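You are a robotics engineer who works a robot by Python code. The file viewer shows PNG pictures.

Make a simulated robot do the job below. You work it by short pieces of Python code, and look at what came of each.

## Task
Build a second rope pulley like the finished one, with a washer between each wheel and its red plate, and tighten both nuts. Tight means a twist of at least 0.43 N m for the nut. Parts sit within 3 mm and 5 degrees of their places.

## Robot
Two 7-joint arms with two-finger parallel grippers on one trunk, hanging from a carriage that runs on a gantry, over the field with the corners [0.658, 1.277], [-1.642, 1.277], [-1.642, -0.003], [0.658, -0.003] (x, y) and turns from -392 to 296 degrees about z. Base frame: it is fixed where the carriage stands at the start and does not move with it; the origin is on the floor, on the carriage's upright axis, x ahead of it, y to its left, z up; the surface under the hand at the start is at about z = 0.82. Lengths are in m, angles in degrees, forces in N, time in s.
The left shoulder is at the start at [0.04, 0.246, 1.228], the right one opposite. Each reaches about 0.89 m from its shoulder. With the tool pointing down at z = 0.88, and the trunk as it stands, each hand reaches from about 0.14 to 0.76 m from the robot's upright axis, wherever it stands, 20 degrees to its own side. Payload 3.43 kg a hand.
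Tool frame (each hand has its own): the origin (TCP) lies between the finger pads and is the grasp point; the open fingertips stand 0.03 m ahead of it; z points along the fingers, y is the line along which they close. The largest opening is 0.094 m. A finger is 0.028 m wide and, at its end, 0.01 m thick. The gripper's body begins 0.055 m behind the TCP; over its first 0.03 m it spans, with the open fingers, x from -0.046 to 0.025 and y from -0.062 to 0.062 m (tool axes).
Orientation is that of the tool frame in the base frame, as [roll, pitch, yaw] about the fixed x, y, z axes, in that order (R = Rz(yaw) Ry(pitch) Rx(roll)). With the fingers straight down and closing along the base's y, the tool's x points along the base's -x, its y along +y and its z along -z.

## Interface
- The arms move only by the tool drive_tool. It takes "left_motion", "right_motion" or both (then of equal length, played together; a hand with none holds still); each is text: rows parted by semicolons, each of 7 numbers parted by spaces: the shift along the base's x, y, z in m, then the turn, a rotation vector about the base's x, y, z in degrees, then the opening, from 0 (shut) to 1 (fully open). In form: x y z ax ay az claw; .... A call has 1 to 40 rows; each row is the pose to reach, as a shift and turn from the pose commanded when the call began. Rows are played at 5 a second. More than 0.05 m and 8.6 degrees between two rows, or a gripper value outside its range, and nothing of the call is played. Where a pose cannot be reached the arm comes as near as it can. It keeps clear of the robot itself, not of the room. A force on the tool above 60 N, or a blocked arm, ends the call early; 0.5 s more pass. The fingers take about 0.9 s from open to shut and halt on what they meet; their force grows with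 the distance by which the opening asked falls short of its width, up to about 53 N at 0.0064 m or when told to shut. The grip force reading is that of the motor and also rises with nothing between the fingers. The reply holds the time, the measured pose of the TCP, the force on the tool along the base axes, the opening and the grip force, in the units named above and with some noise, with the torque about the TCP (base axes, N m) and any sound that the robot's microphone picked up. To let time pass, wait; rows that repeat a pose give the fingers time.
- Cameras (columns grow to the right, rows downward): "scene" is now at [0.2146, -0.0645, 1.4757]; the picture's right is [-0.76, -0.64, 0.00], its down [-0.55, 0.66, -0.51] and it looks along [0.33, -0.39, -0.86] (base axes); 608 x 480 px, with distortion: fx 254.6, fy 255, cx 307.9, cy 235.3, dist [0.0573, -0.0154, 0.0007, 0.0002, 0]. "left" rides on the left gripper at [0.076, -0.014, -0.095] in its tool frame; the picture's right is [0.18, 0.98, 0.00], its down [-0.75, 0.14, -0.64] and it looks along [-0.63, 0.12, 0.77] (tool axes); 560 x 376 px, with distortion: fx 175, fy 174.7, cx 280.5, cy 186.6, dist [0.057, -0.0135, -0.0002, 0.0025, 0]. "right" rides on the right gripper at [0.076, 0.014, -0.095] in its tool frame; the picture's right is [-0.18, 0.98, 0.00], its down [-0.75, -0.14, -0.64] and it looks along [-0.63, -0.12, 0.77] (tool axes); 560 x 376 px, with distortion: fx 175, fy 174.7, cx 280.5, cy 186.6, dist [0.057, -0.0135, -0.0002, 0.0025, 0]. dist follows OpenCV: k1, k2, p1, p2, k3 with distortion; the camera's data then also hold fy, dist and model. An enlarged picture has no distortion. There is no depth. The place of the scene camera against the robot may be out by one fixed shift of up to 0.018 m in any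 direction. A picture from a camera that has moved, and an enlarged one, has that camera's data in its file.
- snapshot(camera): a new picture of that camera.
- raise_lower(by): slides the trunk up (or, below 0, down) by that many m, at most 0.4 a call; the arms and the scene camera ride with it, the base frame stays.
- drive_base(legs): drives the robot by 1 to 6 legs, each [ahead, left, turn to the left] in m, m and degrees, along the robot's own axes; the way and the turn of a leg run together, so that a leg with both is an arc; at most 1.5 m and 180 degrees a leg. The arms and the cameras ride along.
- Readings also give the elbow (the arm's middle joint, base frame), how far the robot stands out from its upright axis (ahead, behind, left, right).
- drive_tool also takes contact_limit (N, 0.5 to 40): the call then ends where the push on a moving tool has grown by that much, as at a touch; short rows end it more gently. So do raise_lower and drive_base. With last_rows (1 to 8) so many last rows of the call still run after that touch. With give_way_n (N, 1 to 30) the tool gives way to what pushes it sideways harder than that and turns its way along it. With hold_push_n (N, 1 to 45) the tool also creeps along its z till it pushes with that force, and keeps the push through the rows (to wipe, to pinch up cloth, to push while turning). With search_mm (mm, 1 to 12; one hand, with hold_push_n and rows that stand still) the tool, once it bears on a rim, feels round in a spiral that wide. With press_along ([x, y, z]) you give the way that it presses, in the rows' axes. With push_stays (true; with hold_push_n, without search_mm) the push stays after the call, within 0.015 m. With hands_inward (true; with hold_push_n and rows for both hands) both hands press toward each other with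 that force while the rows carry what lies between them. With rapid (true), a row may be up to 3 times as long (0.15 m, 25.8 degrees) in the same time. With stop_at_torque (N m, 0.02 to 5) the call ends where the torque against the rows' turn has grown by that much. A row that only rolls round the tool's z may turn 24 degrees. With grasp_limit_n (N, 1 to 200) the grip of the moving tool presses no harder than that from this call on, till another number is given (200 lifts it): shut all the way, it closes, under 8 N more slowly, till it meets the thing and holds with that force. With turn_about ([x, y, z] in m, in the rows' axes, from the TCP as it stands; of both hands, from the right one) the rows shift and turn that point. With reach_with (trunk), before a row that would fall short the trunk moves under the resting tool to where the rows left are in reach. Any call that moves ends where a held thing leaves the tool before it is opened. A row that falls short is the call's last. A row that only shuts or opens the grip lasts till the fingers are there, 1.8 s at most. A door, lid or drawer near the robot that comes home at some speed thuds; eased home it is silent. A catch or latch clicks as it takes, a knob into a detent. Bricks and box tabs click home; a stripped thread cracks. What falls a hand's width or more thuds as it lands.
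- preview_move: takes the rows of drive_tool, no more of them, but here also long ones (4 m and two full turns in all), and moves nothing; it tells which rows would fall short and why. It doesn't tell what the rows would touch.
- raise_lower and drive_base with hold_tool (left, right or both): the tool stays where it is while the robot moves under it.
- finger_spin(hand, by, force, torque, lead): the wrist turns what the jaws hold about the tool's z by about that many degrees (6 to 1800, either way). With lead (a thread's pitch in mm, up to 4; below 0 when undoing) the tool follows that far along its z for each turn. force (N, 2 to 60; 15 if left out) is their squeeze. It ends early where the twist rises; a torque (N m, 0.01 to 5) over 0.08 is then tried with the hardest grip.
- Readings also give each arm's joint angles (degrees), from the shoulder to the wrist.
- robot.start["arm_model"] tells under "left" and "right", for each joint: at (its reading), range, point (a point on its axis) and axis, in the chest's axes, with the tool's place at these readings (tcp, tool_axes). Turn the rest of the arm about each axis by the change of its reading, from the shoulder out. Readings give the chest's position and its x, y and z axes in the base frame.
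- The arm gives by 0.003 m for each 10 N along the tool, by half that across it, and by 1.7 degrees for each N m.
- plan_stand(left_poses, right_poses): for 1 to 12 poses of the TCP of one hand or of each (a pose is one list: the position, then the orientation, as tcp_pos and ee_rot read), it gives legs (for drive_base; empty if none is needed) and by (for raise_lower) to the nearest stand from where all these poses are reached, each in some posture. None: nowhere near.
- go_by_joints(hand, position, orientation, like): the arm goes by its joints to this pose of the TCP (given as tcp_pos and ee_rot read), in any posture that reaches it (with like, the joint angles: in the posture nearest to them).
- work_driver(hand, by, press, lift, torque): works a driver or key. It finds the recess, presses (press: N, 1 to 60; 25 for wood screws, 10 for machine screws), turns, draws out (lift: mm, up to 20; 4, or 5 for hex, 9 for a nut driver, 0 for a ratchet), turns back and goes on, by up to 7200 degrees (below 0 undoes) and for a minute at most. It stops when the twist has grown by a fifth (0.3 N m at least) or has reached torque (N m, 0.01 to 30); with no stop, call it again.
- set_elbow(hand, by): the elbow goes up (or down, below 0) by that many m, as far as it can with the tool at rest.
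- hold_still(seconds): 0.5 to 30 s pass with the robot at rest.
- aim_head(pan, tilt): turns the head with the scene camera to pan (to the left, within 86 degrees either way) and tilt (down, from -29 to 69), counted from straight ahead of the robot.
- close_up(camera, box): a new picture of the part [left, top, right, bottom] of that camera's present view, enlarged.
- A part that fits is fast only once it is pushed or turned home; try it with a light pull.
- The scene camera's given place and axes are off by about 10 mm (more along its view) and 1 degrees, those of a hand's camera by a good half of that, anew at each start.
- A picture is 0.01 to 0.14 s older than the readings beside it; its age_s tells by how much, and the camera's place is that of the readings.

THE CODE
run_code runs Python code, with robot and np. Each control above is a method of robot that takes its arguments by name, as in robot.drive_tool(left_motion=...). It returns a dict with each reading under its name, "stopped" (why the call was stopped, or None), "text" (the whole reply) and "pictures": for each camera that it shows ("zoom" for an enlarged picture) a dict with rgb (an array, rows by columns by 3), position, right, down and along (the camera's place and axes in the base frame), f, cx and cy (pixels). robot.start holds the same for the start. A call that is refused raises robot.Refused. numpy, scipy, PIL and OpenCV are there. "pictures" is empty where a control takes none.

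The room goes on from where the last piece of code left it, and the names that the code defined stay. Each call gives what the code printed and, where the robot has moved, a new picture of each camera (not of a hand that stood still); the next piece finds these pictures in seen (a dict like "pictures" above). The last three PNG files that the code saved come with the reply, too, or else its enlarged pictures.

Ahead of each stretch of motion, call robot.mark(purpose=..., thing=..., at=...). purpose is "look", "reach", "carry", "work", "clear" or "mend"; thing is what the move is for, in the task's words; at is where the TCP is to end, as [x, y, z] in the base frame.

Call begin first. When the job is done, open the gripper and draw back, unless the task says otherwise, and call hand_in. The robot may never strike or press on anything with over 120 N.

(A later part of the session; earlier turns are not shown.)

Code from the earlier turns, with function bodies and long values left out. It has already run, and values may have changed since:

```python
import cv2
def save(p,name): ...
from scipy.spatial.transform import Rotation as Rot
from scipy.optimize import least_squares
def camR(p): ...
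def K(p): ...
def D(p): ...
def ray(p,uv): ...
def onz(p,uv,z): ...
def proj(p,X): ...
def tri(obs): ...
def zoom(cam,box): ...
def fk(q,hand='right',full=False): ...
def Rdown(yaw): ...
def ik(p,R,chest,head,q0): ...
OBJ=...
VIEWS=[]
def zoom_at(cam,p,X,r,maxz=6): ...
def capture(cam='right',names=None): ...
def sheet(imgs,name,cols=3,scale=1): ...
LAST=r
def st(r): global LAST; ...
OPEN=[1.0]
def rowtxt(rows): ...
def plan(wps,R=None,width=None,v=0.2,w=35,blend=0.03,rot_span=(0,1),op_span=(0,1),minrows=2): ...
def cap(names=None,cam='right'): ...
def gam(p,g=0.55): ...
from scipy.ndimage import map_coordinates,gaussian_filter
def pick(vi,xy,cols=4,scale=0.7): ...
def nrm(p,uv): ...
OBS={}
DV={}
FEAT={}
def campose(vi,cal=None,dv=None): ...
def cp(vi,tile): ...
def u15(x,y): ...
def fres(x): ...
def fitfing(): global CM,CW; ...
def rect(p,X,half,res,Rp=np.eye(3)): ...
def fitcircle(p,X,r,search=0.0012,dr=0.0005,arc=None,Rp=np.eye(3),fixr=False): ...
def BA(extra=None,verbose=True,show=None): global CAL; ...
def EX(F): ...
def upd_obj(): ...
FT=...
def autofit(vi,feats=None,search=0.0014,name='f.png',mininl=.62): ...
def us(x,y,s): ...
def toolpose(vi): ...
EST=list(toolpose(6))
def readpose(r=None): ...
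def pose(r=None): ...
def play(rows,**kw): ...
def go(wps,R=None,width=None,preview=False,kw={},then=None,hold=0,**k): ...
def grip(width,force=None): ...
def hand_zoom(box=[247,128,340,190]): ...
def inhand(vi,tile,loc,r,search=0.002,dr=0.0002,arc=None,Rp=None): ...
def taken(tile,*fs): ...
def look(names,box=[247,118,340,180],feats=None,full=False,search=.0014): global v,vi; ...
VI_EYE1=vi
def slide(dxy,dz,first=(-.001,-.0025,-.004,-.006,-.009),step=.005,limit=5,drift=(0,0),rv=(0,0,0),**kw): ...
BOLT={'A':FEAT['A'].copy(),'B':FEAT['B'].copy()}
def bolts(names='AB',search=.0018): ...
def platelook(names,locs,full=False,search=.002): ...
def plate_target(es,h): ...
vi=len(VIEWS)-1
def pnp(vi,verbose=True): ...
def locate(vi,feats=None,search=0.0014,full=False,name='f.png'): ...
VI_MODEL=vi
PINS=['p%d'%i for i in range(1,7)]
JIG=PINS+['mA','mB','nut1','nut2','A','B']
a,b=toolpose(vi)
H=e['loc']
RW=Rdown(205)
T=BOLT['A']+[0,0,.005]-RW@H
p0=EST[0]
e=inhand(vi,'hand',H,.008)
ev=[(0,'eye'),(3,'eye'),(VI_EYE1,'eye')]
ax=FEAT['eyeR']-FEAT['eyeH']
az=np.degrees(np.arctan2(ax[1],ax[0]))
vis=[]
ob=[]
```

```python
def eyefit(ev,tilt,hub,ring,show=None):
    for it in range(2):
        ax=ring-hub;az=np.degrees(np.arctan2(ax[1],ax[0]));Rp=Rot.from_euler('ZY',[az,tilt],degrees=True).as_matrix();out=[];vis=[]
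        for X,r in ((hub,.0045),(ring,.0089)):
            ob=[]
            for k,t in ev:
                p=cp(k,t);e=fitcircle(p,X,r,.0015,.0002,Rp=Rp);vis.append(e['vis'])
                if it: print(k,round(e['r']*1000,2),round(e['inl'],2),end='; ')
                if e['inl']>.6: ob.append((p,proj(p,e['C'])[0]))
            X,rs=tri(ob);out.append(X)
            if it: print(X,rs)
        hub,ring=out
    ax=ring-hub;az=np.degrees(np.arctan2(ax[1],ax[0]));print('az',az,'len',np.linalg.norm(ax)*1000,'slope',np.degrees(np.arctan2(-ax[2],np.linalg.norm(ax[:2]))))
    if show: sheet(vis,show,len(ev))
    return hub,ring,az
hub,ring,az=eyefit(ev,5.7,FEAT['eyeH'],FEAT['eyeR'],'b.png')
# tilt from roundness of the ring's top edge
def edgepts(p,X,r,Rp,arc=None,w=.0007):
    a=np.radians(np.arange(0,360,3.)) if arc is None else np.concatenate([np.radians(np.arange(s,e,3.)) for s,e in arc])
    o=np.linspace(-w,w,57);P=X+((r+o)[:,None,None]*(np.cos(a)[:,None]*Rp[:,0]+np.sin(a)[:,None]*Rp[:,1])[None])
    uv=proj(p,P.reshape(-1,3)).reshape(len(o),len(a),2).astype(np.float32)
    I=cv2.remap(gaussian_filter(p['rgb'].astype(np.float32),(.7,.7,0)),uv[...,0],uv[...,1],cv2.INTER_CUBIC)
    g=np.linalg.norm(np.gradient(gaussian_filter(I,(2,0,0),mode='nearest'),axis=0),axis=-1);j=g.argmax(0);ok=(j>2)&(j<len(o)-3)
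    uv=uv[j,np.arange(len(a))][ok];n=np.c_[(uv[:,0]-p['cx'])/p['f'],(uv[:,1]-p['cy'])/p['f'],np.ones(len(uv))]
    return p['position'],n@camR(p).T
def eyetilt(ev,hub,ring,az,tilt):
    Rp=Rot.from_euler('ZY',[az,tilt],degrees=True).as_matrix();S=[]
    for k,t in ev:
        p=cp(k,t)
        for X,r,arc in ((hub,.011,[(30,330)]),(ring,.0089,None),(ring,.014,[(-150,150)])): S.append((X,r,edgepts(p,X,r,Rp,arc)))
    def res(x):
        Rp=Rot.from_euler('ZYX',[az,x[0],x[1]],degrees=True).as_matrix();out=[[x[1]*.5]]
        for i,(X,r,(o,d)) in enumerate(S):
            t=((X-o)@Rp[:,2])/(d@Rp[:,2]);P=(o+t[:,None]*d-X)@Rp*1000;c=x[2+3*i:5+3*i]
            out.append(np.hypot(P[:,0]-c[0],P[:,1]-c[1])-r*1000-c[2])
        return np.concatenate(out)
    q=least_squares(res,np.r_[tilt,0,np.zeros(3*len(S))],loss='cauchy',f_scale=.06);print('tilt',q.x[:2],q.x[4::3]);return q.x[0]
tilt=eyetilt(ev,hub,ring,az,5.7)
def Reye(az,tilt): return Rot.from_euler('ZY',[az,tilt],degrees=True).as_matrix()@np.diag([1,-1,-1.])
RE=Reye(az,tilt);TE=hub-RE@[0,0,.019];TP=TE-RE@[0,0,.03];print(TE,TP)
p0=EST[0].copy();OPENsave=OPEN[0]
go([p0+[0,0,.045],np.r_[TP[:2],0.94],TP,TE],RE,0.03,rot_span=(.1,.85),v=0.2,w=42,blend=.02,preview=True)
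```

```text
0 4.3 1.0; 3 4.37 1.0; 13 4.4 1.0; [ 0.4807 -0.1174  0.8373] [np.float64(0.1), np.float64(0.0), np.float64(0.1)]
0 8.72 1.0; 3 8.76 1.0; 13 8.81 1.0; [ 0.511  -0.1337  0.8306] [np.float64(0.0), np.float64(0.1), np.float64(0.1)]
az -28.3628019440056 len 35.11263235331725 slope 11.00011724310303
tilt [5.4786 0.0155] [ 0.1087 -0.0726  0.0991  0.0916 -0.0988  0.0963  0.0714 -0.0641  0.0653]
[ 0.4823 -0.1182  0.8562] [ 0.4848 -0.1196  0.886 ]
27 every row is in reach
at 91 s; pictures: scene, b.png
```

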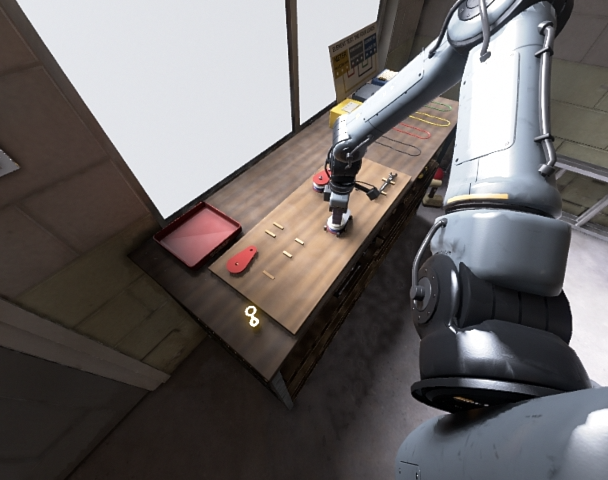

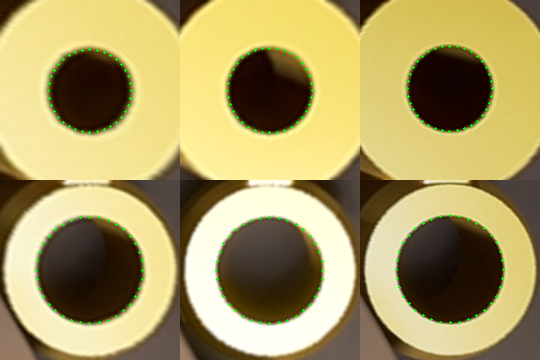

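```python
robot.mark(purpose='clear',thing='second washer',at=list(p0+[0,0,.035]))
grip(0.025)
zrel=hand_zoom([247,118,340,180])
robot.mark(purpose='reach',thing='brass eye',at=list(TE))
go([p0+[0,0,.045],np.r_[TP[:2],0.935],TP],RE,0.03,rot_span=(.08,.92),v=0.2,w=42,blend=.02,hold=1)
v=cap(['red','eye']);vi=len(VIEWS)-1;v['z']['hand']=hand_zoom([215,75,375,182])
def eyeloc():
    Rp=Rot.from_euler('ZY',[az,tilt],degrees=True).as_matrix();vis=[]
    FEAT['eH']=hub;FEAT['eR']=ring
    for s in (.004,.001):
        for f,r in (('eH',.0045),('eR',.0089)):
            e=fitcircle(cp(vi,'hand'),FEAT[f],r,s,.0002,Rp=Rp);OBS[vi,f]=(e['n'],.0003);vis.append(e['vis']);print(f,e['r'],e['inl'])
        pnp(vi,False)
    sheet(vis,'b.png',4)
eyeloc();locate(vi);print(Rot.from_matrix(RE).as_euler('xyz',degrees=True))
sheet([zrel,v['z']['hand']],'a.png',2,1.4)
```

```text
t 91.3 pos [0.4765, -0.4972, 0.9093] rot [-179.8, 0.4, -155.1] F [0.0, 0.4, 0.1] T [-0.01, 0.0, -0.01] w 0.0252 gf 0.1 
  q [6.6, 123.5, -60.8, 109.1, -31.6, 17.2, 97.7] chest [0.0185, 0.0044, 1.2289] stopped: None
  > right_mean force: [0.35, -0.12, -0.26]
  > right joints allow a turn about the tool's z of: [80.0, -300.0]
  est [ 0.4782 -0.4966  0.9098] readpose [ 0.4771 -0.497   0.91  ]
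t 96.5 pos [0.4841, -0.1197, 0.8853] rot [179.8, 5.6, -28.4] F [0.2, 0.3, -0.4] T [0.0, 0.01, -0.02] w 0.0283 gf 0.0 
  q [-51.2, 136.7, 18.3, 123.4, -38.6, 7.7, 27.1] chest [0.0203, 0.0051, 1.2297] stopped: None
  > right joints allow a turn about the tool's z of: [150.0, -200.0]
  est [ 0.4848 -0.1196  0.886 ] readpose [ 0.4856 -0.1192  0.8861]
view 36 right ['eye']
eH 0.004424123685772066 0.8333333333333334
eR 0.008812299381433662 0.9861111111111112
eH 0.004453451161650629 0.8194444444444444
eR 0.008861382775005172 0.9861111111111112
dv [-1.7542  0.2856  1.0372] [ 0.0084  0.059  -0.0287] {'eH': 0.02, 'eR': 0.02}
tool [ 0.4835 -0.1194  0.8863] [179.61   5.61 -28.44] minus est mm [-1.2977  0.1678  0.2906]
[180.       5.4786 -28.3628]
at 97 s; pictures: scene, right, b.png, a.png
```

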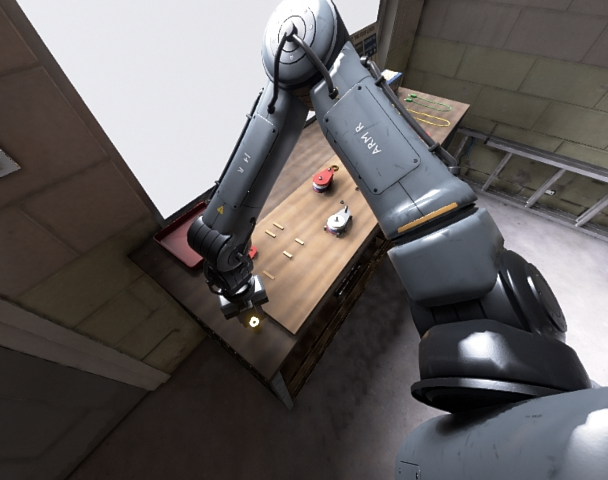

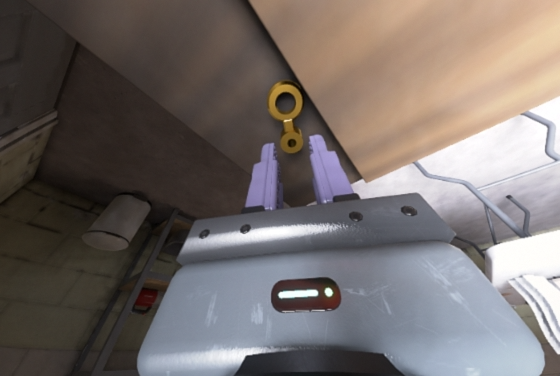

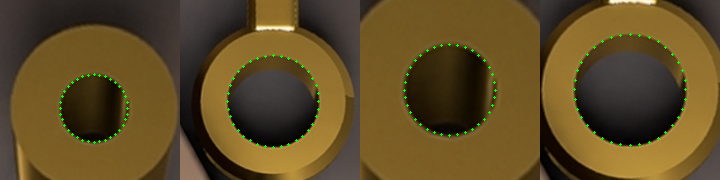

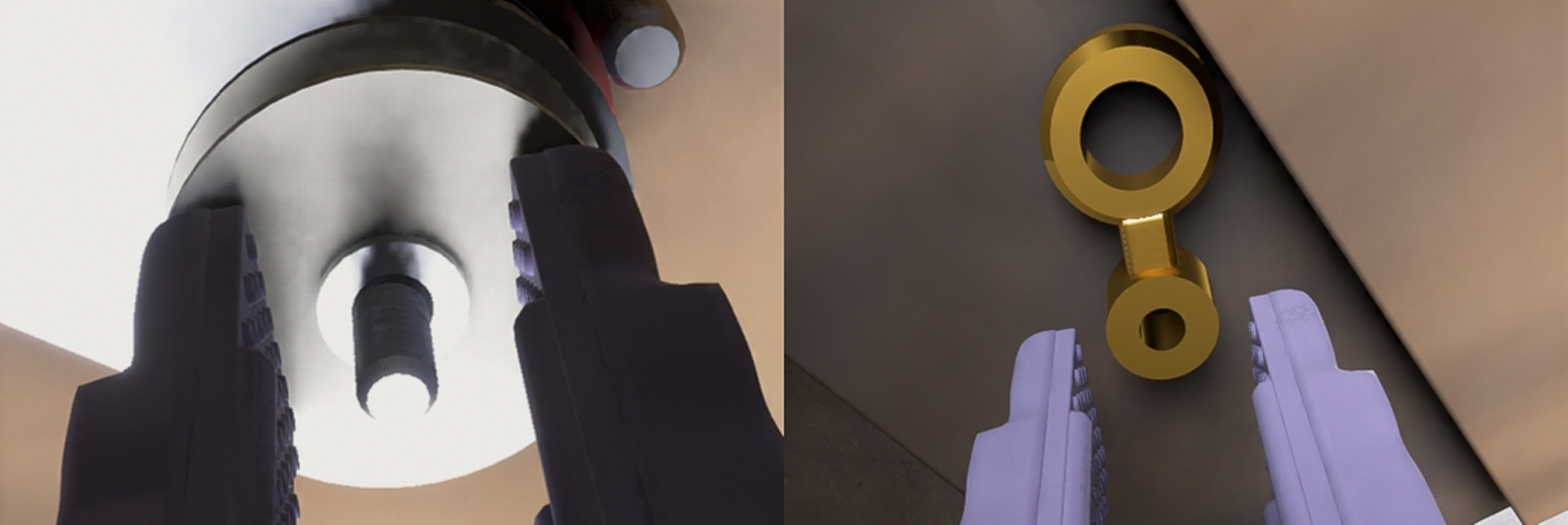

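```python
TE=hub-RE@[0,0,.0185]
go([TE],RE,0.032,v=0.05,op_span=(0,.01),kw=dict(contact_limit=4))
assert not LAST['stopped']
v=cap(['eye']);vi=len(VIEWS)-1;v['z']['hand']=hand_zoom([215,80,375,187]);eyeloc();locate(vi)
a,b=toolpose(vi);lh=b.T@(hub-a);lr=b.T@(ring-a);print(lh*1000,lr*1000)
grip(0,45)
OBJ.pop('eye')
def eyehand(lh,lr):
    a,b=toolpose(vi);Rp=b@np.diag([1,-1,-1.])
    e1=inhand(vi,'hand',lh,.0045,Rp=Rp);e3=inhand(vi,'hand',lh,.011,Rp=Rp);e2=inhand(vi,'hand',lr,.0089,.003,Rp=Rp);d=e2['loc']-e1['loc']
    print('len',np.linalg.norm(d)*1000,'angle',np.degrees(np.arctan2(d[1],d[0])));sheet([e1['vis'],e3['vis'],e2['vis']],'b.png',4);return e1,e2
v=cap(['red']);vi=len(VIEWS)-1;v['z']['hand']=hand_zoom([215,80,375,187]);DV[vi]=DV[vi-1].copy()
e1,e2=eyehand(lh,lr);sheet([v['z']['hand']],'a.png',1,2)
```

```text
t 98.2 pos [0.4823, -0.1186, 0.8531] rot [-179.9, 5.2, -27.9] F [0.8, -0.3, -0.2] T [0.03, 0.07, 0.01] w 0.0319 gf 0.1 
  q [-57.0, 137.6, 18.7, 121.3, -35.8, 4.2, 26.0] chest [0.0203, 0.0051, 1.2297] stopped: None
  > right joints allow a turn about the tool's z of: [150.0, -200.0]
  est [ 0.4823 -0.1182  0.8557] readpose [ 0.4837 -0.1183  0.8545]
view 37 right ['eye']
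eH 0.004492721927418762 0.8194444444444444
eR 0.008945577535339389 0.9861111111111112
eH 0.004465054542359623 0.8333333333333334
eR 0.00888675619249644 0.9861111111111112
dv [-0.0777  0.746  -0.821 ] [-0.0002 -0.0095 -0.0441] {'eH': 0.02, 'eR': 0.02}
tool [ 0.482  -0.1181  0.8557] [-179.9     5.24  -27.96] minus est mm [-0.296   0.1186  0.0555]
[ 0.2437 -0.0129 18.5262] [35.1782  0.2351 22.0501]
t 99.4 pos [0.4824, -0.1187, 0.8529] rot [-179.9, 5.2, -27.9] F [0.8, -0.5, 0.2] T [0.03, -0.02, -0.02] w 0.0209 gf 41.5 
  q [-57.0, 137.6, 18.7, 121.3, -35.8, 4.2, 26.0] chest [0.0203, 0.0051, 1.2297] stopped: None
  > right_mean force: [0.19, 0.33, 0.06]
  > right joints allow a turn about the tool's z of: [150.0, -200.0]
  est [ 0.482  -0.1181  0.8557] readpose [ 0.4838 -0.1184  0.8544]
view 38 right []
in hand mm [-0.3  -0.09 18.53] r 4.48 inl 0.82 world [ 0.4802 -0.1171  0.8371]
in hand mm [-0.31 -0.12 18.53] r 11.09 inl 0.67 world [ 0.4802 -0.1171  0.8371]
in hand mm [34.75  0.01 22.05] r 8.92 inl 0.99 world [ 0.5107 -0.1334  0.8304]
len 35.22824367735414 angle 0.16160614138432197
at 99 s; pictures: scene, right, b.png, a.png
```

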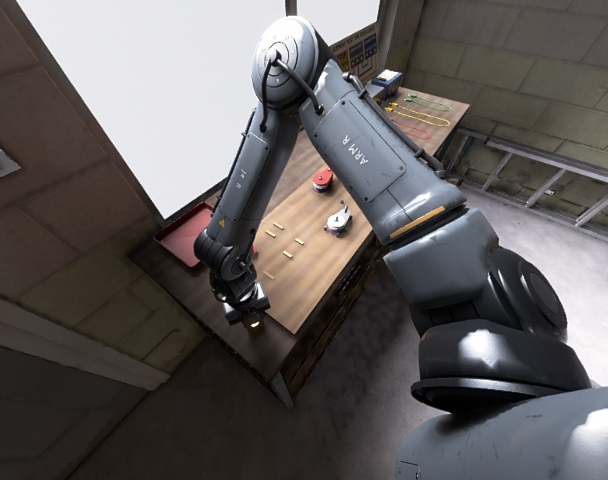

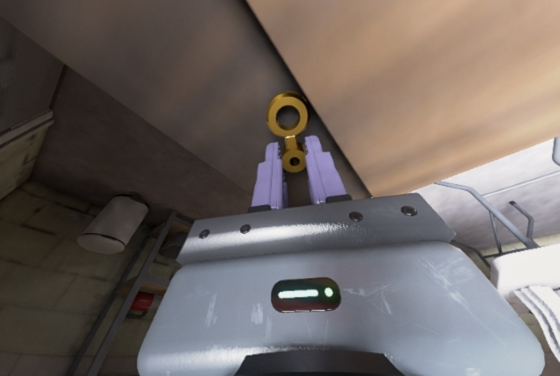

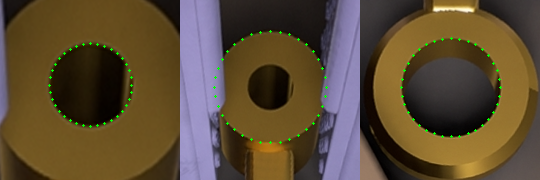

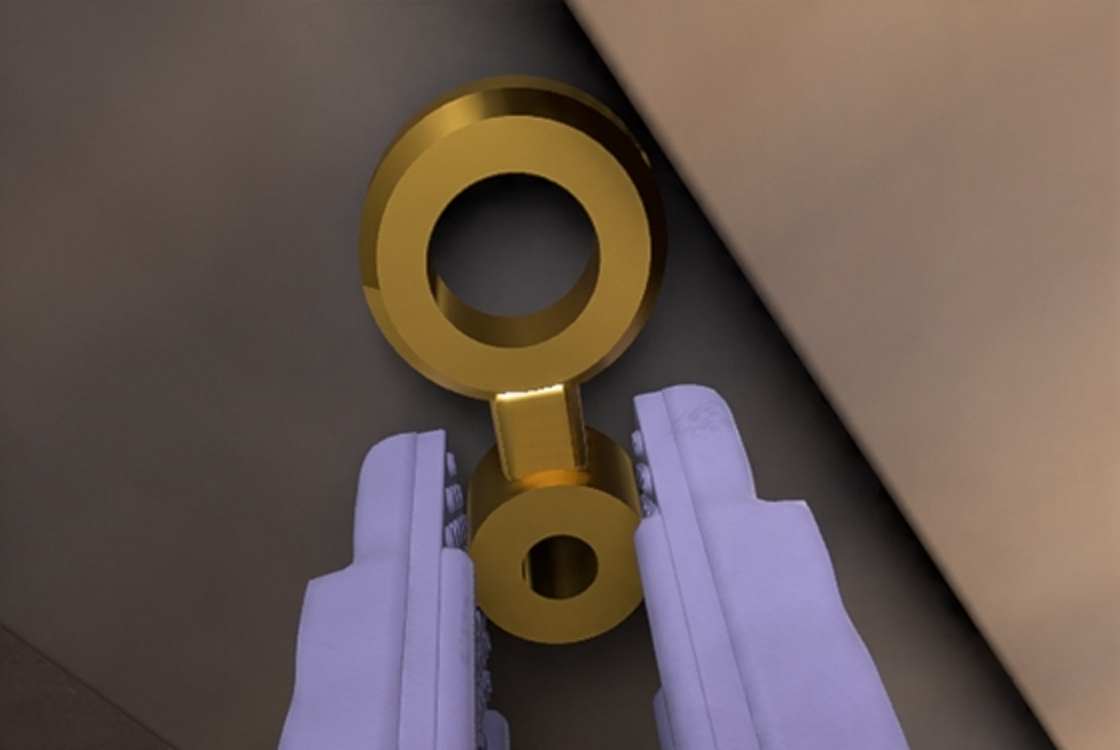

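```python
lh,lr=e1['loc'],e2['loc'];d=BOLT['B']-BOLT['A'];yawAB=np.degrees(np.arctan2(d[1],d[0]))%360;print(yawAB)
RW=Rdown(yawAB+.16)
T=BOLT['B']+[0,0,.005]-RW@(lh+[0,0,.016])
robot.mark(purpose='carry',thing='brass eye',at=[BOLT['B'][0],BOLT['B'][1],0.899])
p0=EST[0]
go([p0+[0,0.001,.07],T+[0,.16,.022],T+[0,0,.022],T],RW,v=0.14,hold=1,rot_span=(.1,.85),blend=.03)
if not LAST['stopped']:
    look(JIG,[215,80,375,187]);vb=bolts()
    e1,e2=eyehand(lh,lr);a,b=toolpose(vi);Pb=a+b@(e1['loc']+[0,0,.016]);print((Pb-BOLT['B'])*1000)
```

```text
270.3178789171792
t 104.8 pos [0.4802, -0.558, 0.936] rot [-179.9, -0.1, -89.6] F [0.4, -0.1, -0.6] T [0.02, -0.01, -0.03] w 0.0209 gf 41.5 
  q [12.3, 123.8, -65.8, 100.2, -35.4, 24.7, 23.5] chest [0.0203, 0.0051, 1.2295] stopped: None
  > right joints allow a turn about the tool's z of: [160.0, -240.0]
  est [ 0.4788 -0.5573  0.9369] readpose [ 0.481  -0.5573  0.9367]
view 39 right ['p1', 'p2', 'p3', 'p4', 'p5', 'p6', 'mA', 'nut1', 'A', 'B']
dv [-0.0827  1.4232  0.1544] [0.0459 0.0015 0.0112] {'nut1': 0.02}
tool [ 0.4798 -0.5572  0.9375] [-179.94   -0.12  -89.7 ] minus est mm [1.0462 0.0681 0.6084]
bolt A [ 0.4788 -0.4966  0.8973] moved mm [-0.64  0.6   0.  ] r 2.93 inl 0.67 True
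bolt B [ 0.4774 -0.5585  0.8974] moved mm [-2.02 -1.43  0.  ] r 2.90 inl 0.26 False
in hand mm [-0.25 -0.1  18.53] r 4.60 inl 1.00 world [ 0.4799 -0.557   0.919 ]
in hand mm [-0.16 -0.04 18.53] r 10.98 inl 0.72 world [ 0.4799 -0.5571  0.919 ]
in hand mm [34.87  0.04 22.05] r 9.00 inl 0.94 world [ 0.48   -0.5921  0.9155]
len 35.29679517863656 angle 0.21938932814400755
[ 1.0954 -0.0544  5.608 ]
at 105 s; pictures: scene, right, f.png, a.png, b.png
```

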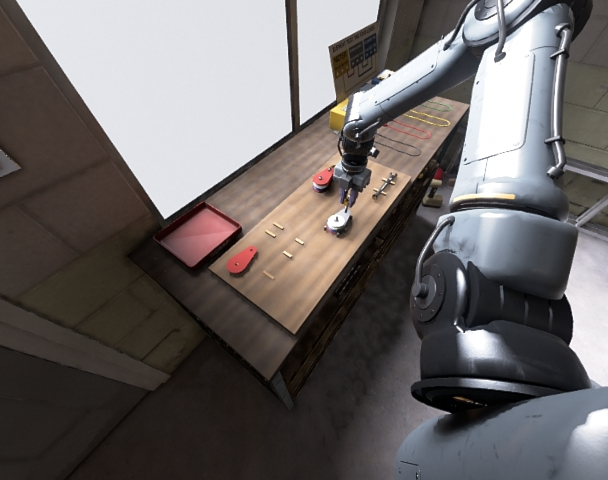

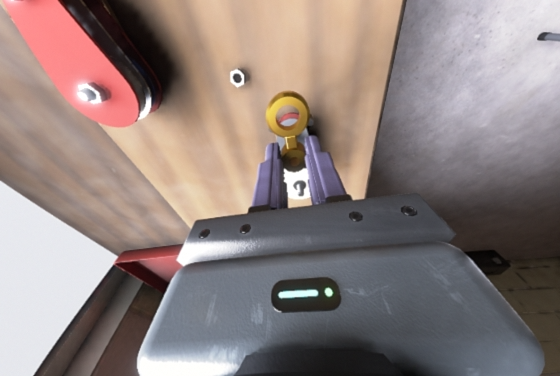

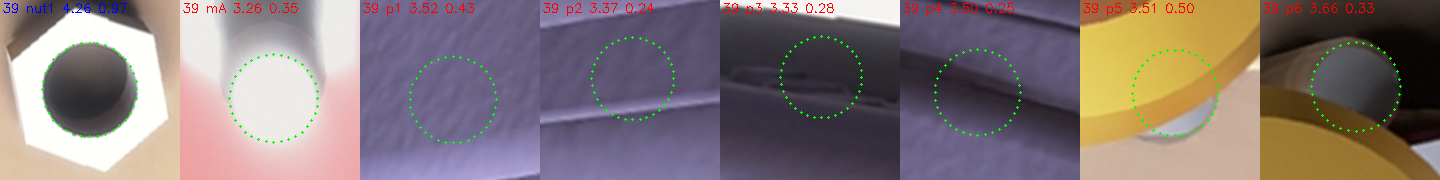

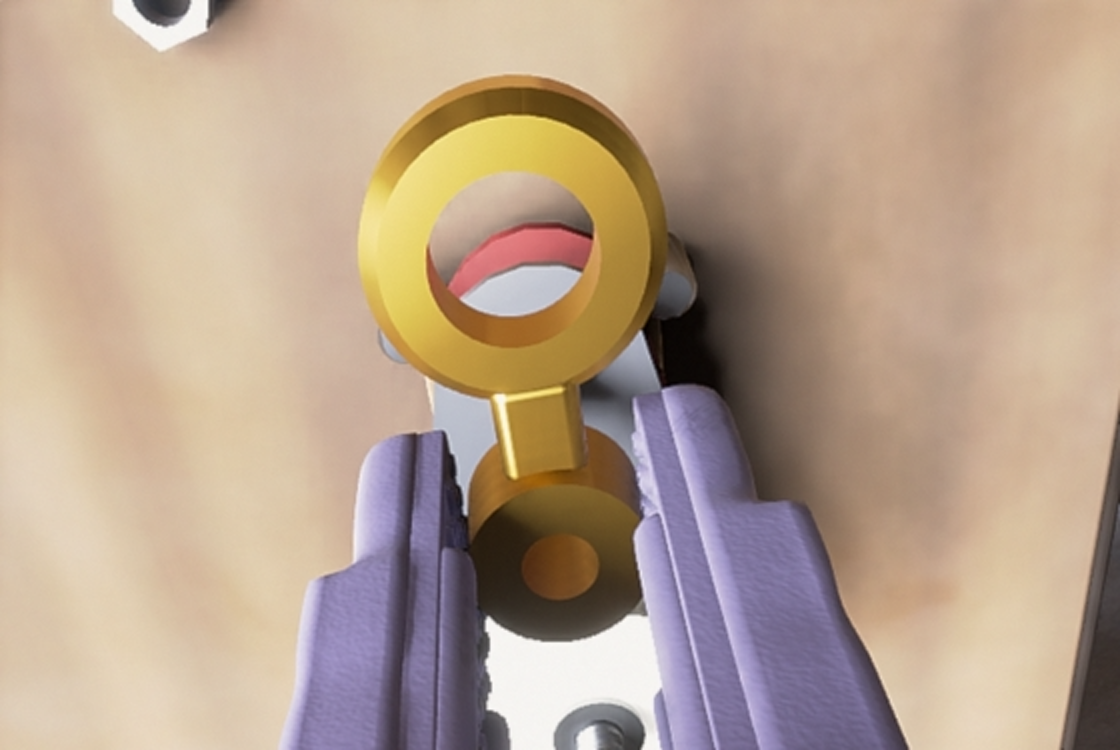

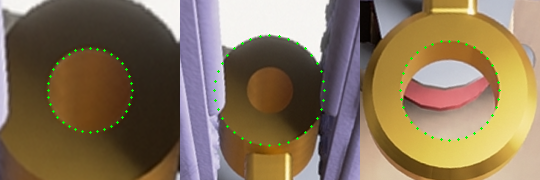

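```python
BOLT['A']=np.array([0.47853,-0.49715,0.8973]);FEAT['A2']=BOLT['A'].copy()
e=fitcircle(cp(vi,'A'),BOLT['A'],.00295,.0015,.0001);OBS[vi,'A2']=(e['n'],.0007);pnp(vi);EST[:]=toolpose(vi)
a,b=toolpose(vi);Pb=a+b@(e1['loc']+[0,0,.016]);print((Pb-BOLT['B'])*1000)
slide((BOLT['B']-Pb)[:2]*.9,0.8972-EST[0][2],first=(-.001,-.003,-.005,-.007,-.010))
look(JIG,[215,80,375,187]);vb=bolts();e1,e2=eyehand(lh,lr)
```

```text
dv [-0.15    1.4265 -0.191 ] [ 0.0308 -0.034   0.0885] {'nut1': 0.07, 'A2': 0.14}
[ 1.0075 -0.0839  5.2436]
t 108.1 pos [0.4799, -0.5592, 0.8973] rot [-179.9, -0.1, -89.6] F [0.7, 0.9, 0.3] T [0.02, -0.01, 0.02] w 0.0209 gf 41.3 
  q [11.6, 119.0, -67.3, 98.3, -33.7, 21.3, 23.5] chest [0.0203, 0.0051, 1.2295] stopped: stopped in row 13 (right hand): the force on the tool changed by as much as was asked; the commanded pose now lies on the row's line, as far along as the tool got
  > right joints allow a turn about the tool's z of: [160.0, -240.0]
  > stopped in row 13 (right hand): the force on the tool changed by as much as was asked; the commanded pose now lies on the row's line, as far along as the tool got
  est [ 0.4802 -0.558   0.8982] readpose [ 0.4802 -0.558   0.8982]
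view 40 right ['p1', 'p2', 'p3', 'p4', 'p5', 'p6', 'nut1', 'A', 'B']
dv [-1.1076  1.6807 -0.0822] [0.0425 0.0288 0.0172] {'nut1': 0.03}
tool [ 0.4793 -0.5568  0.8974] [-179.9    -0.13  -89.49] minus est mm [-0.9447  1.2203 -0.8434]
bolt A [ 0.4796 -0.4969  0.8973] moved mm [0.12 0.39 0.  ] r 3.08 inl 0.32 False
bolt B [ 0.4795 -0.558   0.8974] moved mm [ 0.09 -0.89  0.  ] r 2.92 inl 0.83 True
in hand mm [-1.89 -0.32 18.53] r 4.34 inl 0.43 world [ 0.4796 -0.5549  0.8789]
in hand mm [-0.19 -0.04 18.53] r 11.00 inl 0.56 world [ 0.4793 -0.5566  0.8789]
in hand mm [34.88  0.03 22.05] r 9.00 inl 0.96 world [ 0.4796 -0.5917  0.8754]
len 36.94426316530841 angle 0.5550986500776288
at 108 s; pictures: scene, right, f.png, a.png, b.png
```

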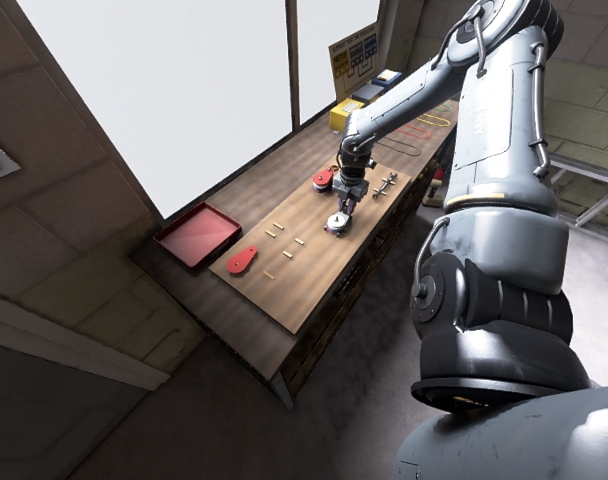

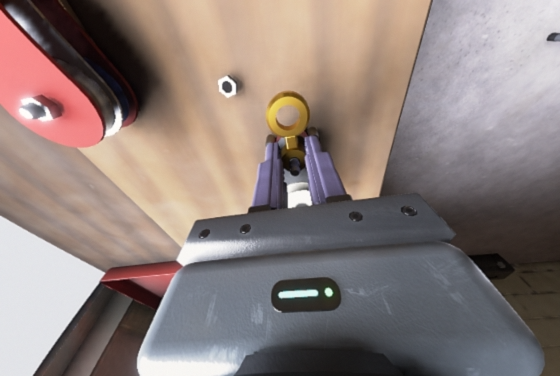

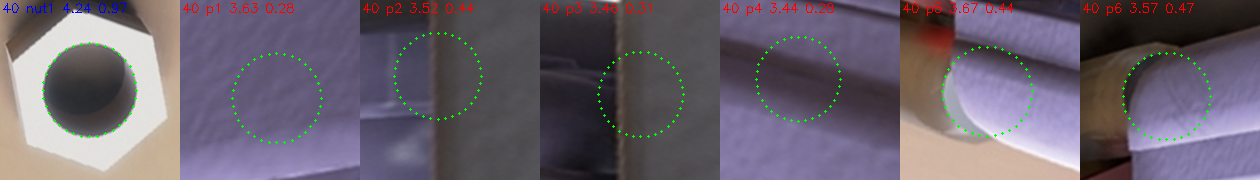

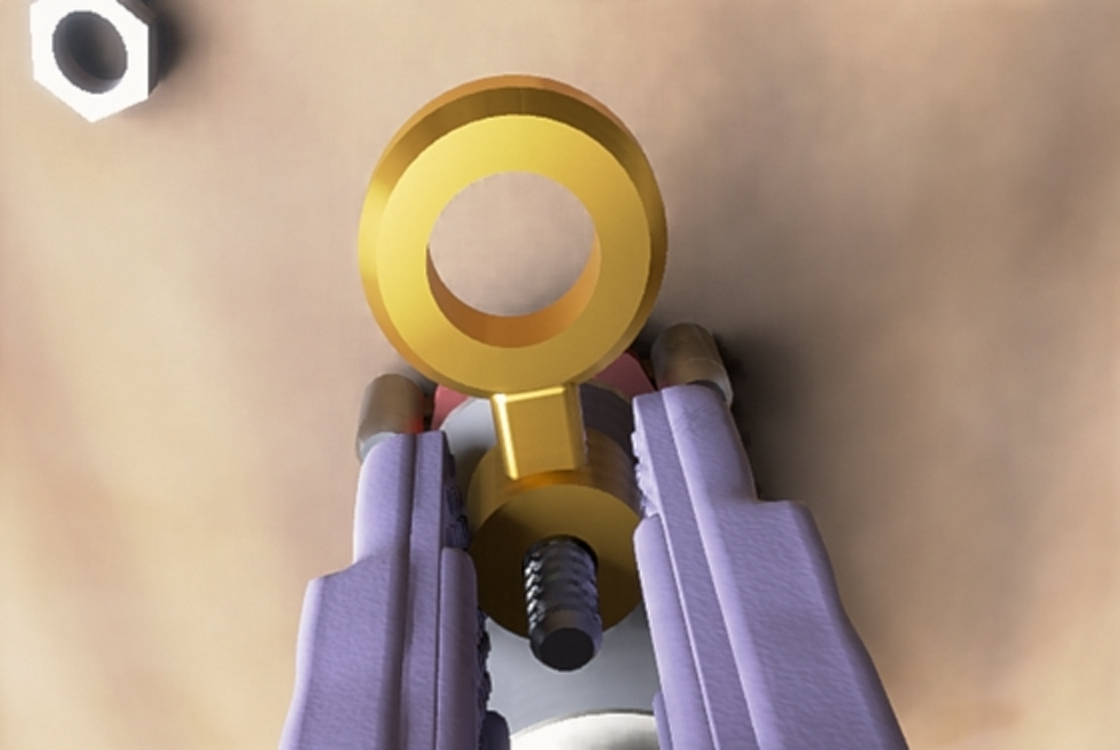

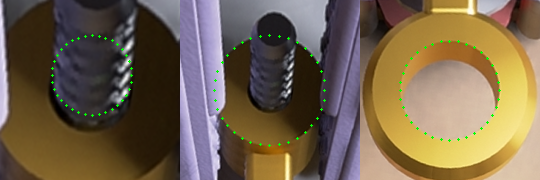

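```python
BOLT['B']=np.array([0.4789,-0.5571,0.8974]);EST[0]=EST[0]+[-.0003,0,.001]
p0=EST[0].copy()
robot.mark(purpose='clear',thing='brass eye',at=list(p0+[0,0,.045]))
grip(0.031)
zrel=hand_zoom([215,80,375,187])
T=np.r_[FEAT['redA'][0],FEAT['redA'][1]-.002,0.895]
robot.mark(purpose='reach',thing='red top plate',at=[T[0],T[1],0.872])
go([p0+[0,0,.055],np.r_[T[:2],0.94],T],Rdown(270),0.072,op_span=(.15,.5),v=0.2,blend=.02,hold=1)
look(['red'],[205,55,395,183])
z=zoom_at('scene',robot.snapshot(camera='scene')['pictures']['scene'],[0.46,-0.53,0.87],.03);sheet([zrel,z],'c.png',2,1.3)
```

```text
t 109.1 pos [0.4799, -0.5592, 0.8973] rot [-179.9, -0.1, -89.6] F [-0.4, 0.0, -0.1] T [0.01, 0.0, 0.0] w 0.0309 gf 0.1 
  q [11.6, 119.0, -67.3, 98.3, -33.7, 21.3, 23.5] chest [0.0203, 0.0051, 1.2295] stopped: None
  > right_mean force: [0.23, 0.0, 0.04]
  > right joints allow a turn about the tool's z of: [160.0, -240.0]
  est [ 0.479  -0.5568  0.8984] readpose [ 0.4802 -0.558   0.8982]
t 112.8 pos [0.6344, -0.2116, 0.8942] rot [180.0, 0.2, -89.9] F [-0.6, 0.0, -0.8] T [0.03, -0.02, -0.02] w 0.0717 gf 0.0 
  q [-53.9, 129.3, 19.1, 97.4, -46.5, 16.9, 64.3] chest [0.0192, 0.0047, 1.2287] stopped: None
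  > right joints allow a turn about the tool's z of: [110.0, -250.0]
  est [ 0.6342 -0.2093  0.895 ] readpose [ 0.6349 -0.2111  0.8948]
view 41 right ['red']
dv [-0.2747  1.3091  0.0429] [ 0.0308  0.0067 -0.0288] {'redB': 0.05, 'redA': 0.04}
tool [ 0.6337 -0.21    0.8953] [179.96   0.07 -89.91] minus est mm [-0.4801 -0.7303  0.3293]
at 113 s; pictures: scene, right, f.png, a.png, c.png
```

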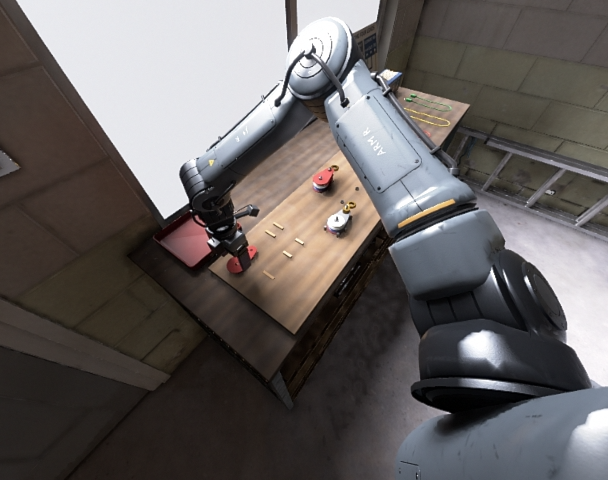

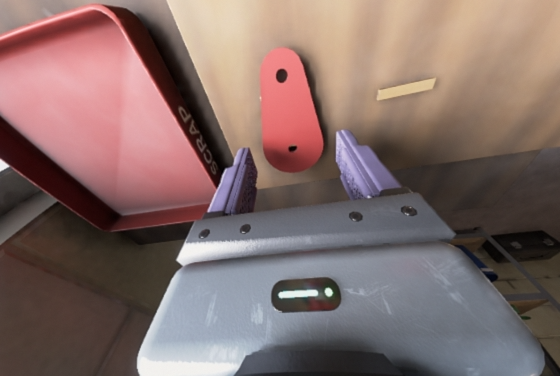

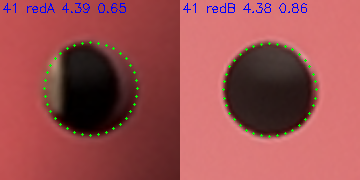

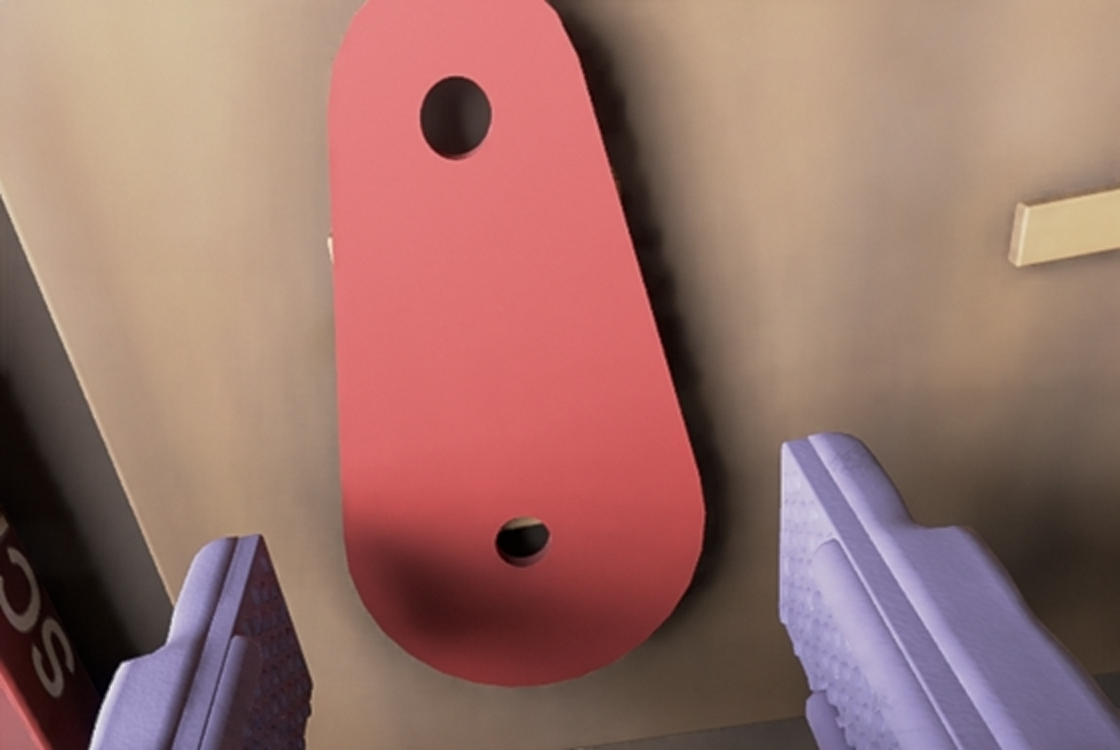

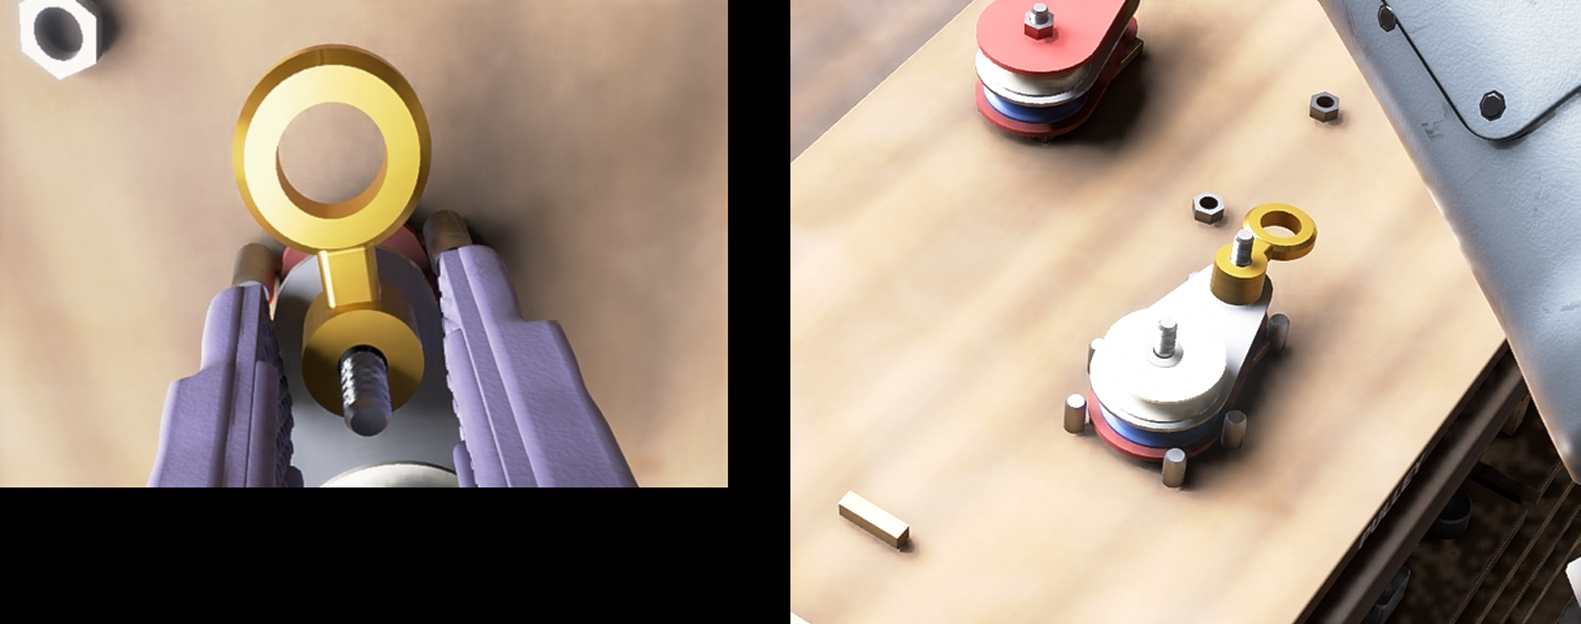

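```python
T=np.r_[FEAT['redA'][0],FEAT['redA'][1]-.002,0.8722]
go([T],Rdown(270),0.067,v=0.06)
look(['red'],[205,55,395,183])
a,b=toolpose(vi);la,lb=b.T@(FEAT['redA']-a),b.T@(FEAT['redB']-a);print(la*1000,lb*1000)
grip(0,200)
taken('red','redA','redB')
assert .055<LAST['right_gripper_width']<.059
keep=[EST[0].copy(),EST[1].copy()]
es=platelook([ 'p1'],[la,lb]);EST[:]=keep
T,R,yaw=plate_target(es,.007);print(T,yaw)
robot.mark(purpose='carry',thing='red top plate',at=[T[0],T[1],0.906])
p0=EST[0]
go([p0+[0,0,.05],T+[.04,.07,.022],T+[0,0,.022],T],R,v=0.13,hold=1,blend=.025)
if not LAST['stopped']:
    es=platelook(JIG,[x['loc'] for x in es]);vb=bolts('B');sheet(vb+[x['vis'] for x in es],'b.png',4)
    print((es[0]['C']-BOLT['A'])*1000,(es[1]['C']-BOLT['B'])*1000)
```

```text
t 113.8 pos [0.6343, -0.2108, 0.8712] rot [-179.9, 0.2, -90.3] F [-0.9, 0.0, -0.8] T [0.02, -0.04, 0.04] w 0.0669 gf 0.1 
  q [-57.9, 129.8, 19.8, 96.0, -44.1, 15.7, 65.0] chest [0.0192, 0.0048, 1.2287] stopped: None
  > right joints allow a turn about the tool's z of: [110.0, -250.0]
  est [ 0.6342 -0.2093  0.8722] readpose [ 0.6344 -0.2102  0.8717]
view 42 right ['red']
dv [-0.5038  0.6913  0.1025] [0.0147 0.0104 0.0023] {'redB': 0.01}
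tool [ 0.6338 -0.209   0.8728] [180.     0.12 -90.2 ] minus est mm [-0.4635  0.3565  0.5657]
[-1.5963 -0.4583 23.1373] [58.3885 -0.6529 23.0203]
t 115.3 pos [0.6342, -0.2107, 0.8712] rot [-179.9, 0.2, -90.3] F [0.4, -0.7, 0.2] T [0.0, 0.0, -0.01] w 0.0568 gf 52.4 
  q [-57.8, 129.8, 19.8, 96.0, -44.1, 15.7, 65.0] chest [0.0192, 0.0048, 1.2287] stopped: None
  > right_mean force: [-0.07, 0.31, 0.04]
  > right joints allow a turn about the tool's z of: [110.0, -250.0]
  est [ 0.6338 -0.209   0.8728] readpose [ 0.6347 -0.21    0.8721]
view 43 right []
tool [ 0.6342 -0.2096  0.8727] [180.     0.14 -90.2 ] minus est mm [ 0.3941 -0.6672 -0.0858]
in hand mm [-1.68 -0.02 23.14] r 4.51 inl 0.85 world [ 0.6342 -0.2079  0.8495]
in hand mm [58.35 -0.54 23.02] r 4.53 inl 0.82 world [ 0.6345 -0.2679  0.8495]
hole distance 60.028092107381084 angle in hand -0.49479496129202566
[ 0.4785 -0.4988  0.9274] 269.85881920476385
t 119.9 pos [0.4794, -0.4994, 0.925] rot [-179.8, 0.3, -90.3] F [-0.9, 0.7, -1.4] T [0.0, 0.01, -0.01] w 0.0568 gf 52.8 
  q [14.5, 122.8, -62.0, 108.5, -39.2, 17.9, 29.8] chest [0.018, 0.0059, 1.2289] stopped: None
  > right joints allow a turn about the tool's z of: [150.0, -230.0]
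  est [ 0.4785 -0.4988  0.9274] readpose [ 0.4789 -0.4988  0.9253]
view 44 right ['p1', 'p2', 'p3', 'p4', 'p5', 'p6', 'A', 'B']
dv [-0.596  -0.254  -0.6148] [-0.0089  0.0158  0.0228] {'p6': 0.05, 'p5': 0.06}
tool [ 0.479  -0.4988  0.9255] [-179.96    0.14  -90.24] minus est mm [ 0.4863 -0.0037 -1.951 ]
in hand mm [-1.61 -0.03 23.14] r 4.50 inl 0.67 world [ 0.4791 -0.4971  0.9023]
in hand mm [58.43 -0.54 23.02] r 4.54 inl 0.81 world [ 0.4793 -0.5572  0.9023]
hole distance 60.04237216082542 angle in hand -0.4780535567612857
bolt B [ 0.4791 -0.5572  0.8974] moved mm [-0.29 -0.17  0.  ] r 2.95 inl 0.93 True
[0.5223 0.0235 5.0444] [0.1812 0.0803 4.9431]
at 120 s; pictures: scene, right, f.png, a.png, b.png
```

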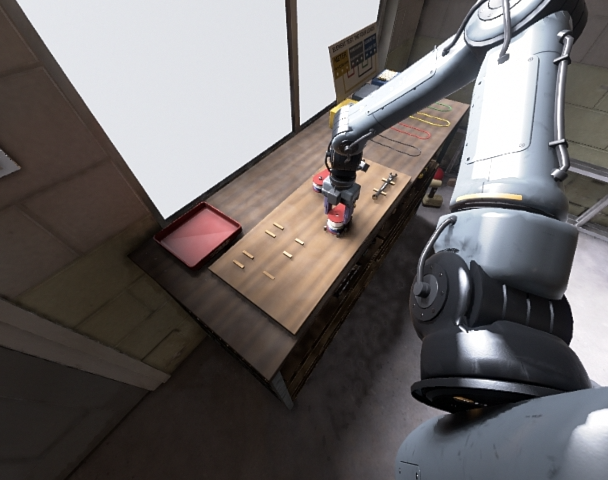

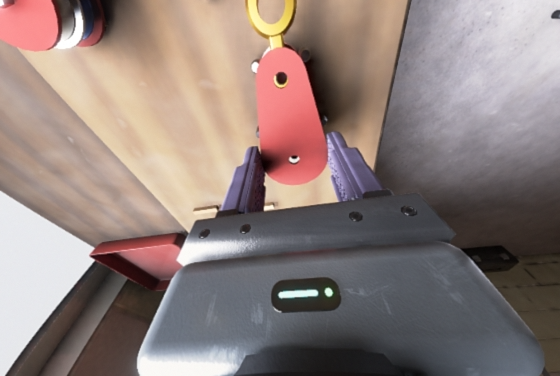

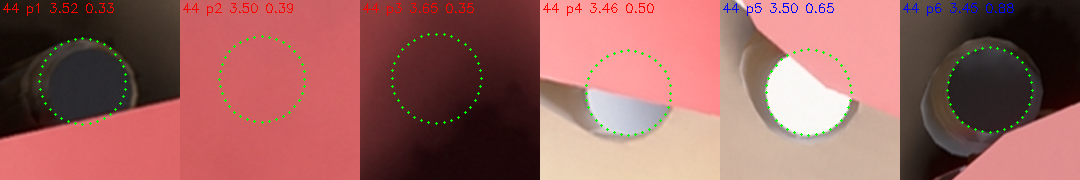

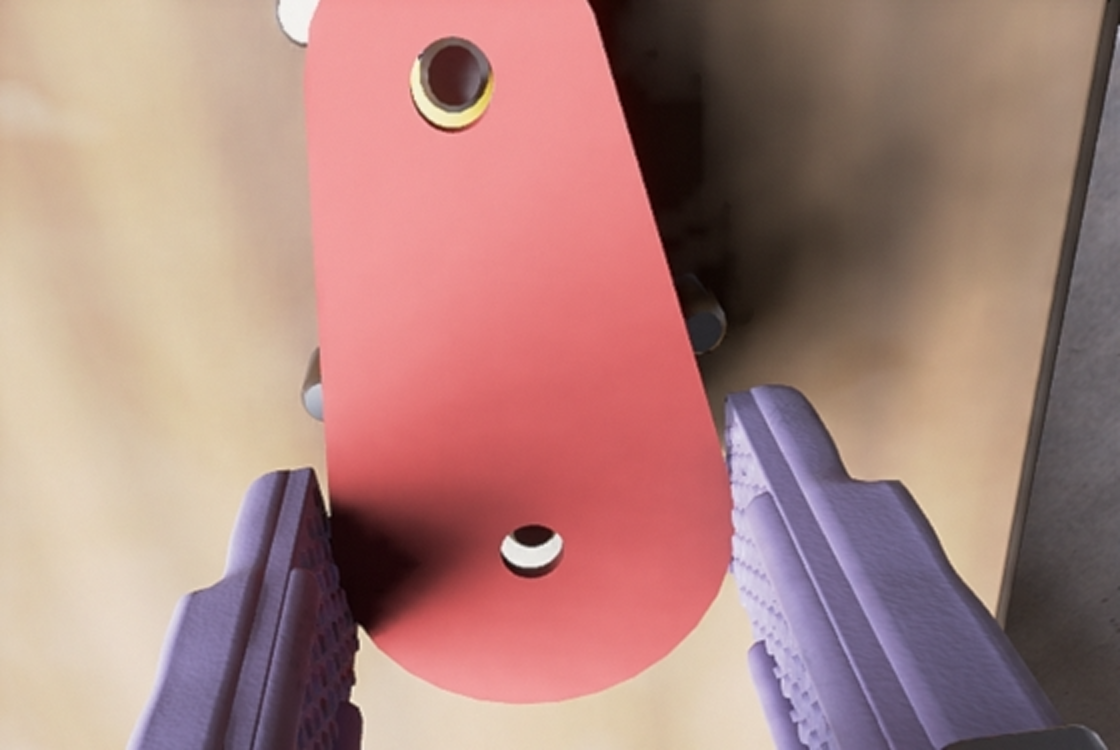

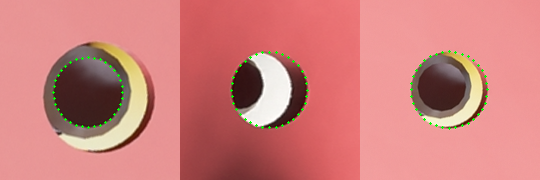

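```python
slide((-.00025,-.00005),0.9048-EST[0][2],limit=4,step=.004)
es=platelook(JIG,[x['loc'] for x in es]);vb=bolts();sheet(vb+[x['vis'] for x in es],'b.png',4)
# nut orientations from stored views
def hexfit(p,X,Rp=np.eye(3),af=.0065,search=.0008):
    res=.00006;im=rect(p,X,.011,res,Rp);n=im.shape[0];c0=(n-1)/2
    f=gaussian_filter(np.sqrt(im.astype(np.float32)+5),(2,2,0));gy,gx=np.gradient(f,axis=(0,1));t=np.linspace(-.42,.42,13)
    def pts(x):
        a=np.radians(x[2]+60*np.arange(6));nn=np.c_[np.cos(a),np.sin(a)];tt=np.c_[-np.sin(a),np.cos(a)]
        P=(np.array(x[:2])*1e-3+x[3]*1e-3*(nn[:,None]+t[None,:,None]*tt[:,None]))/res+c0;return P.astype(np.float32),nn
    def sc(x):
        P,nn=pts(x);g=cv2.remap(gy,P[...,1],P[...,0],cv2.INTER_LINEAR)*nn[:,0,None,None]+cv2.remap(gx,P[...,1],P[...,0],cv2.INTER_LINEAR)*nn[:,1,None,None]
        return -np.sqrt(np.linalg.norm(g,axis=-1)).mean()
    from scipy.optimize import minimize
    best=min(([0,0,a,af*1000] for a in np.arange(0,60,1.)),key=sc)
    q=minimize(sc,best,method='Nelder-Mead',options=dict(initial_simplex=np.array(best)+np.vstack([np.zeros(4),np.diag([.1,.1,1,.05])])))
    P,_=pts(q.x);vis=im.copy()
    for y,x in P.reshape(-1,2): cv2.circle(vis,(int(round(x)),int(round(y))),1,(0,255,0),-1)
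    return q.x,vis
vis=[]
for f in ('nut1','nut2'):
    for k in (20,21,30,35):
        x,vv=hexfit(cp(k,f),FEAT[f]);print(f,k,x);vis.append(vv)
sheet(vis,'c.png',4)
```

```text
t 122.2 pos [0.4794, -0.5005, 0.906] rot [-179.9, 0.2, -90.3] F [0.0, -0.4, -1.1] T [-0.02, -0.01, -0.01] w 0.0566 gf 51.6 
  q [13.8, 120.1, -62.8, 107.3, -38.2, 16.1, 29.6] chest [0.018, 0.0058, 1.2289] stopped: None
  > right joints allow a turn about the tool's z of: [150.0, -230.0]
  est [ 0.4787 -0.4988  0.9048] readpose [ 0.479  -0.4991  0.9054]
view 45 right ['p1', 'p2', 'p3', 'p4', 'p5', 'p6', 'A', 'B']
dv [-0.0884  1.3892 -0.3188] [ 0.0341  0.0032 -0.0026] {'p5': 0.02, 'p6': 0.03}
tool [ 0.479  -0.4991  0.9056] [-179.99    0.12  -90.14] minus est mm [ 0.2708 -0.2902  0.8485]
in hand mm [-1.66  0.09 23.14] r 4.54 inl 0.51 world [ 0.4789 -0.4974  0.8825]
in hand mm [58.38 -0.45 23.02] r 4.52 inl 0.50 world [ 0.4793 -0.5575  0.8825]
hole distance 60.03937006995246 angle in hand -0.5223788597930803
bolt A [ 0.4785 -0.4976  0.8973] moved mm [-0.99 -0.3   0.  ] r 2.96 inl 0.85 True
bolt B [ 0.4791 -0.5573  0.8974] moved mm [-0.29 -0.2   0.  ] r 2.99 inl 0.99 True
nut1 20 [-0.0063  0.0346 40.4034  6.6136]
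nut1 21 [-0.0007  0.0041 40.4758  6.6233]
nut1 30 [-0.1069 -0.04   40.6209  6.5773]
nut1 35 [-0.2073 -0.0197 40.4792  6.5852]
nut2 20 [-0.0118  0.0501 28.481   6.5326]
nut2 21 [-0.0067  0.0434 29.1132  6.5435]
nut2 30 [-0.1682  0.0474 29.5353  6.5488]
nut2 35 [-0.3319  0.1288 29.5483  6.554 ]
at 122 s; pictures: scene, right, a.png, b.png, c.png
```

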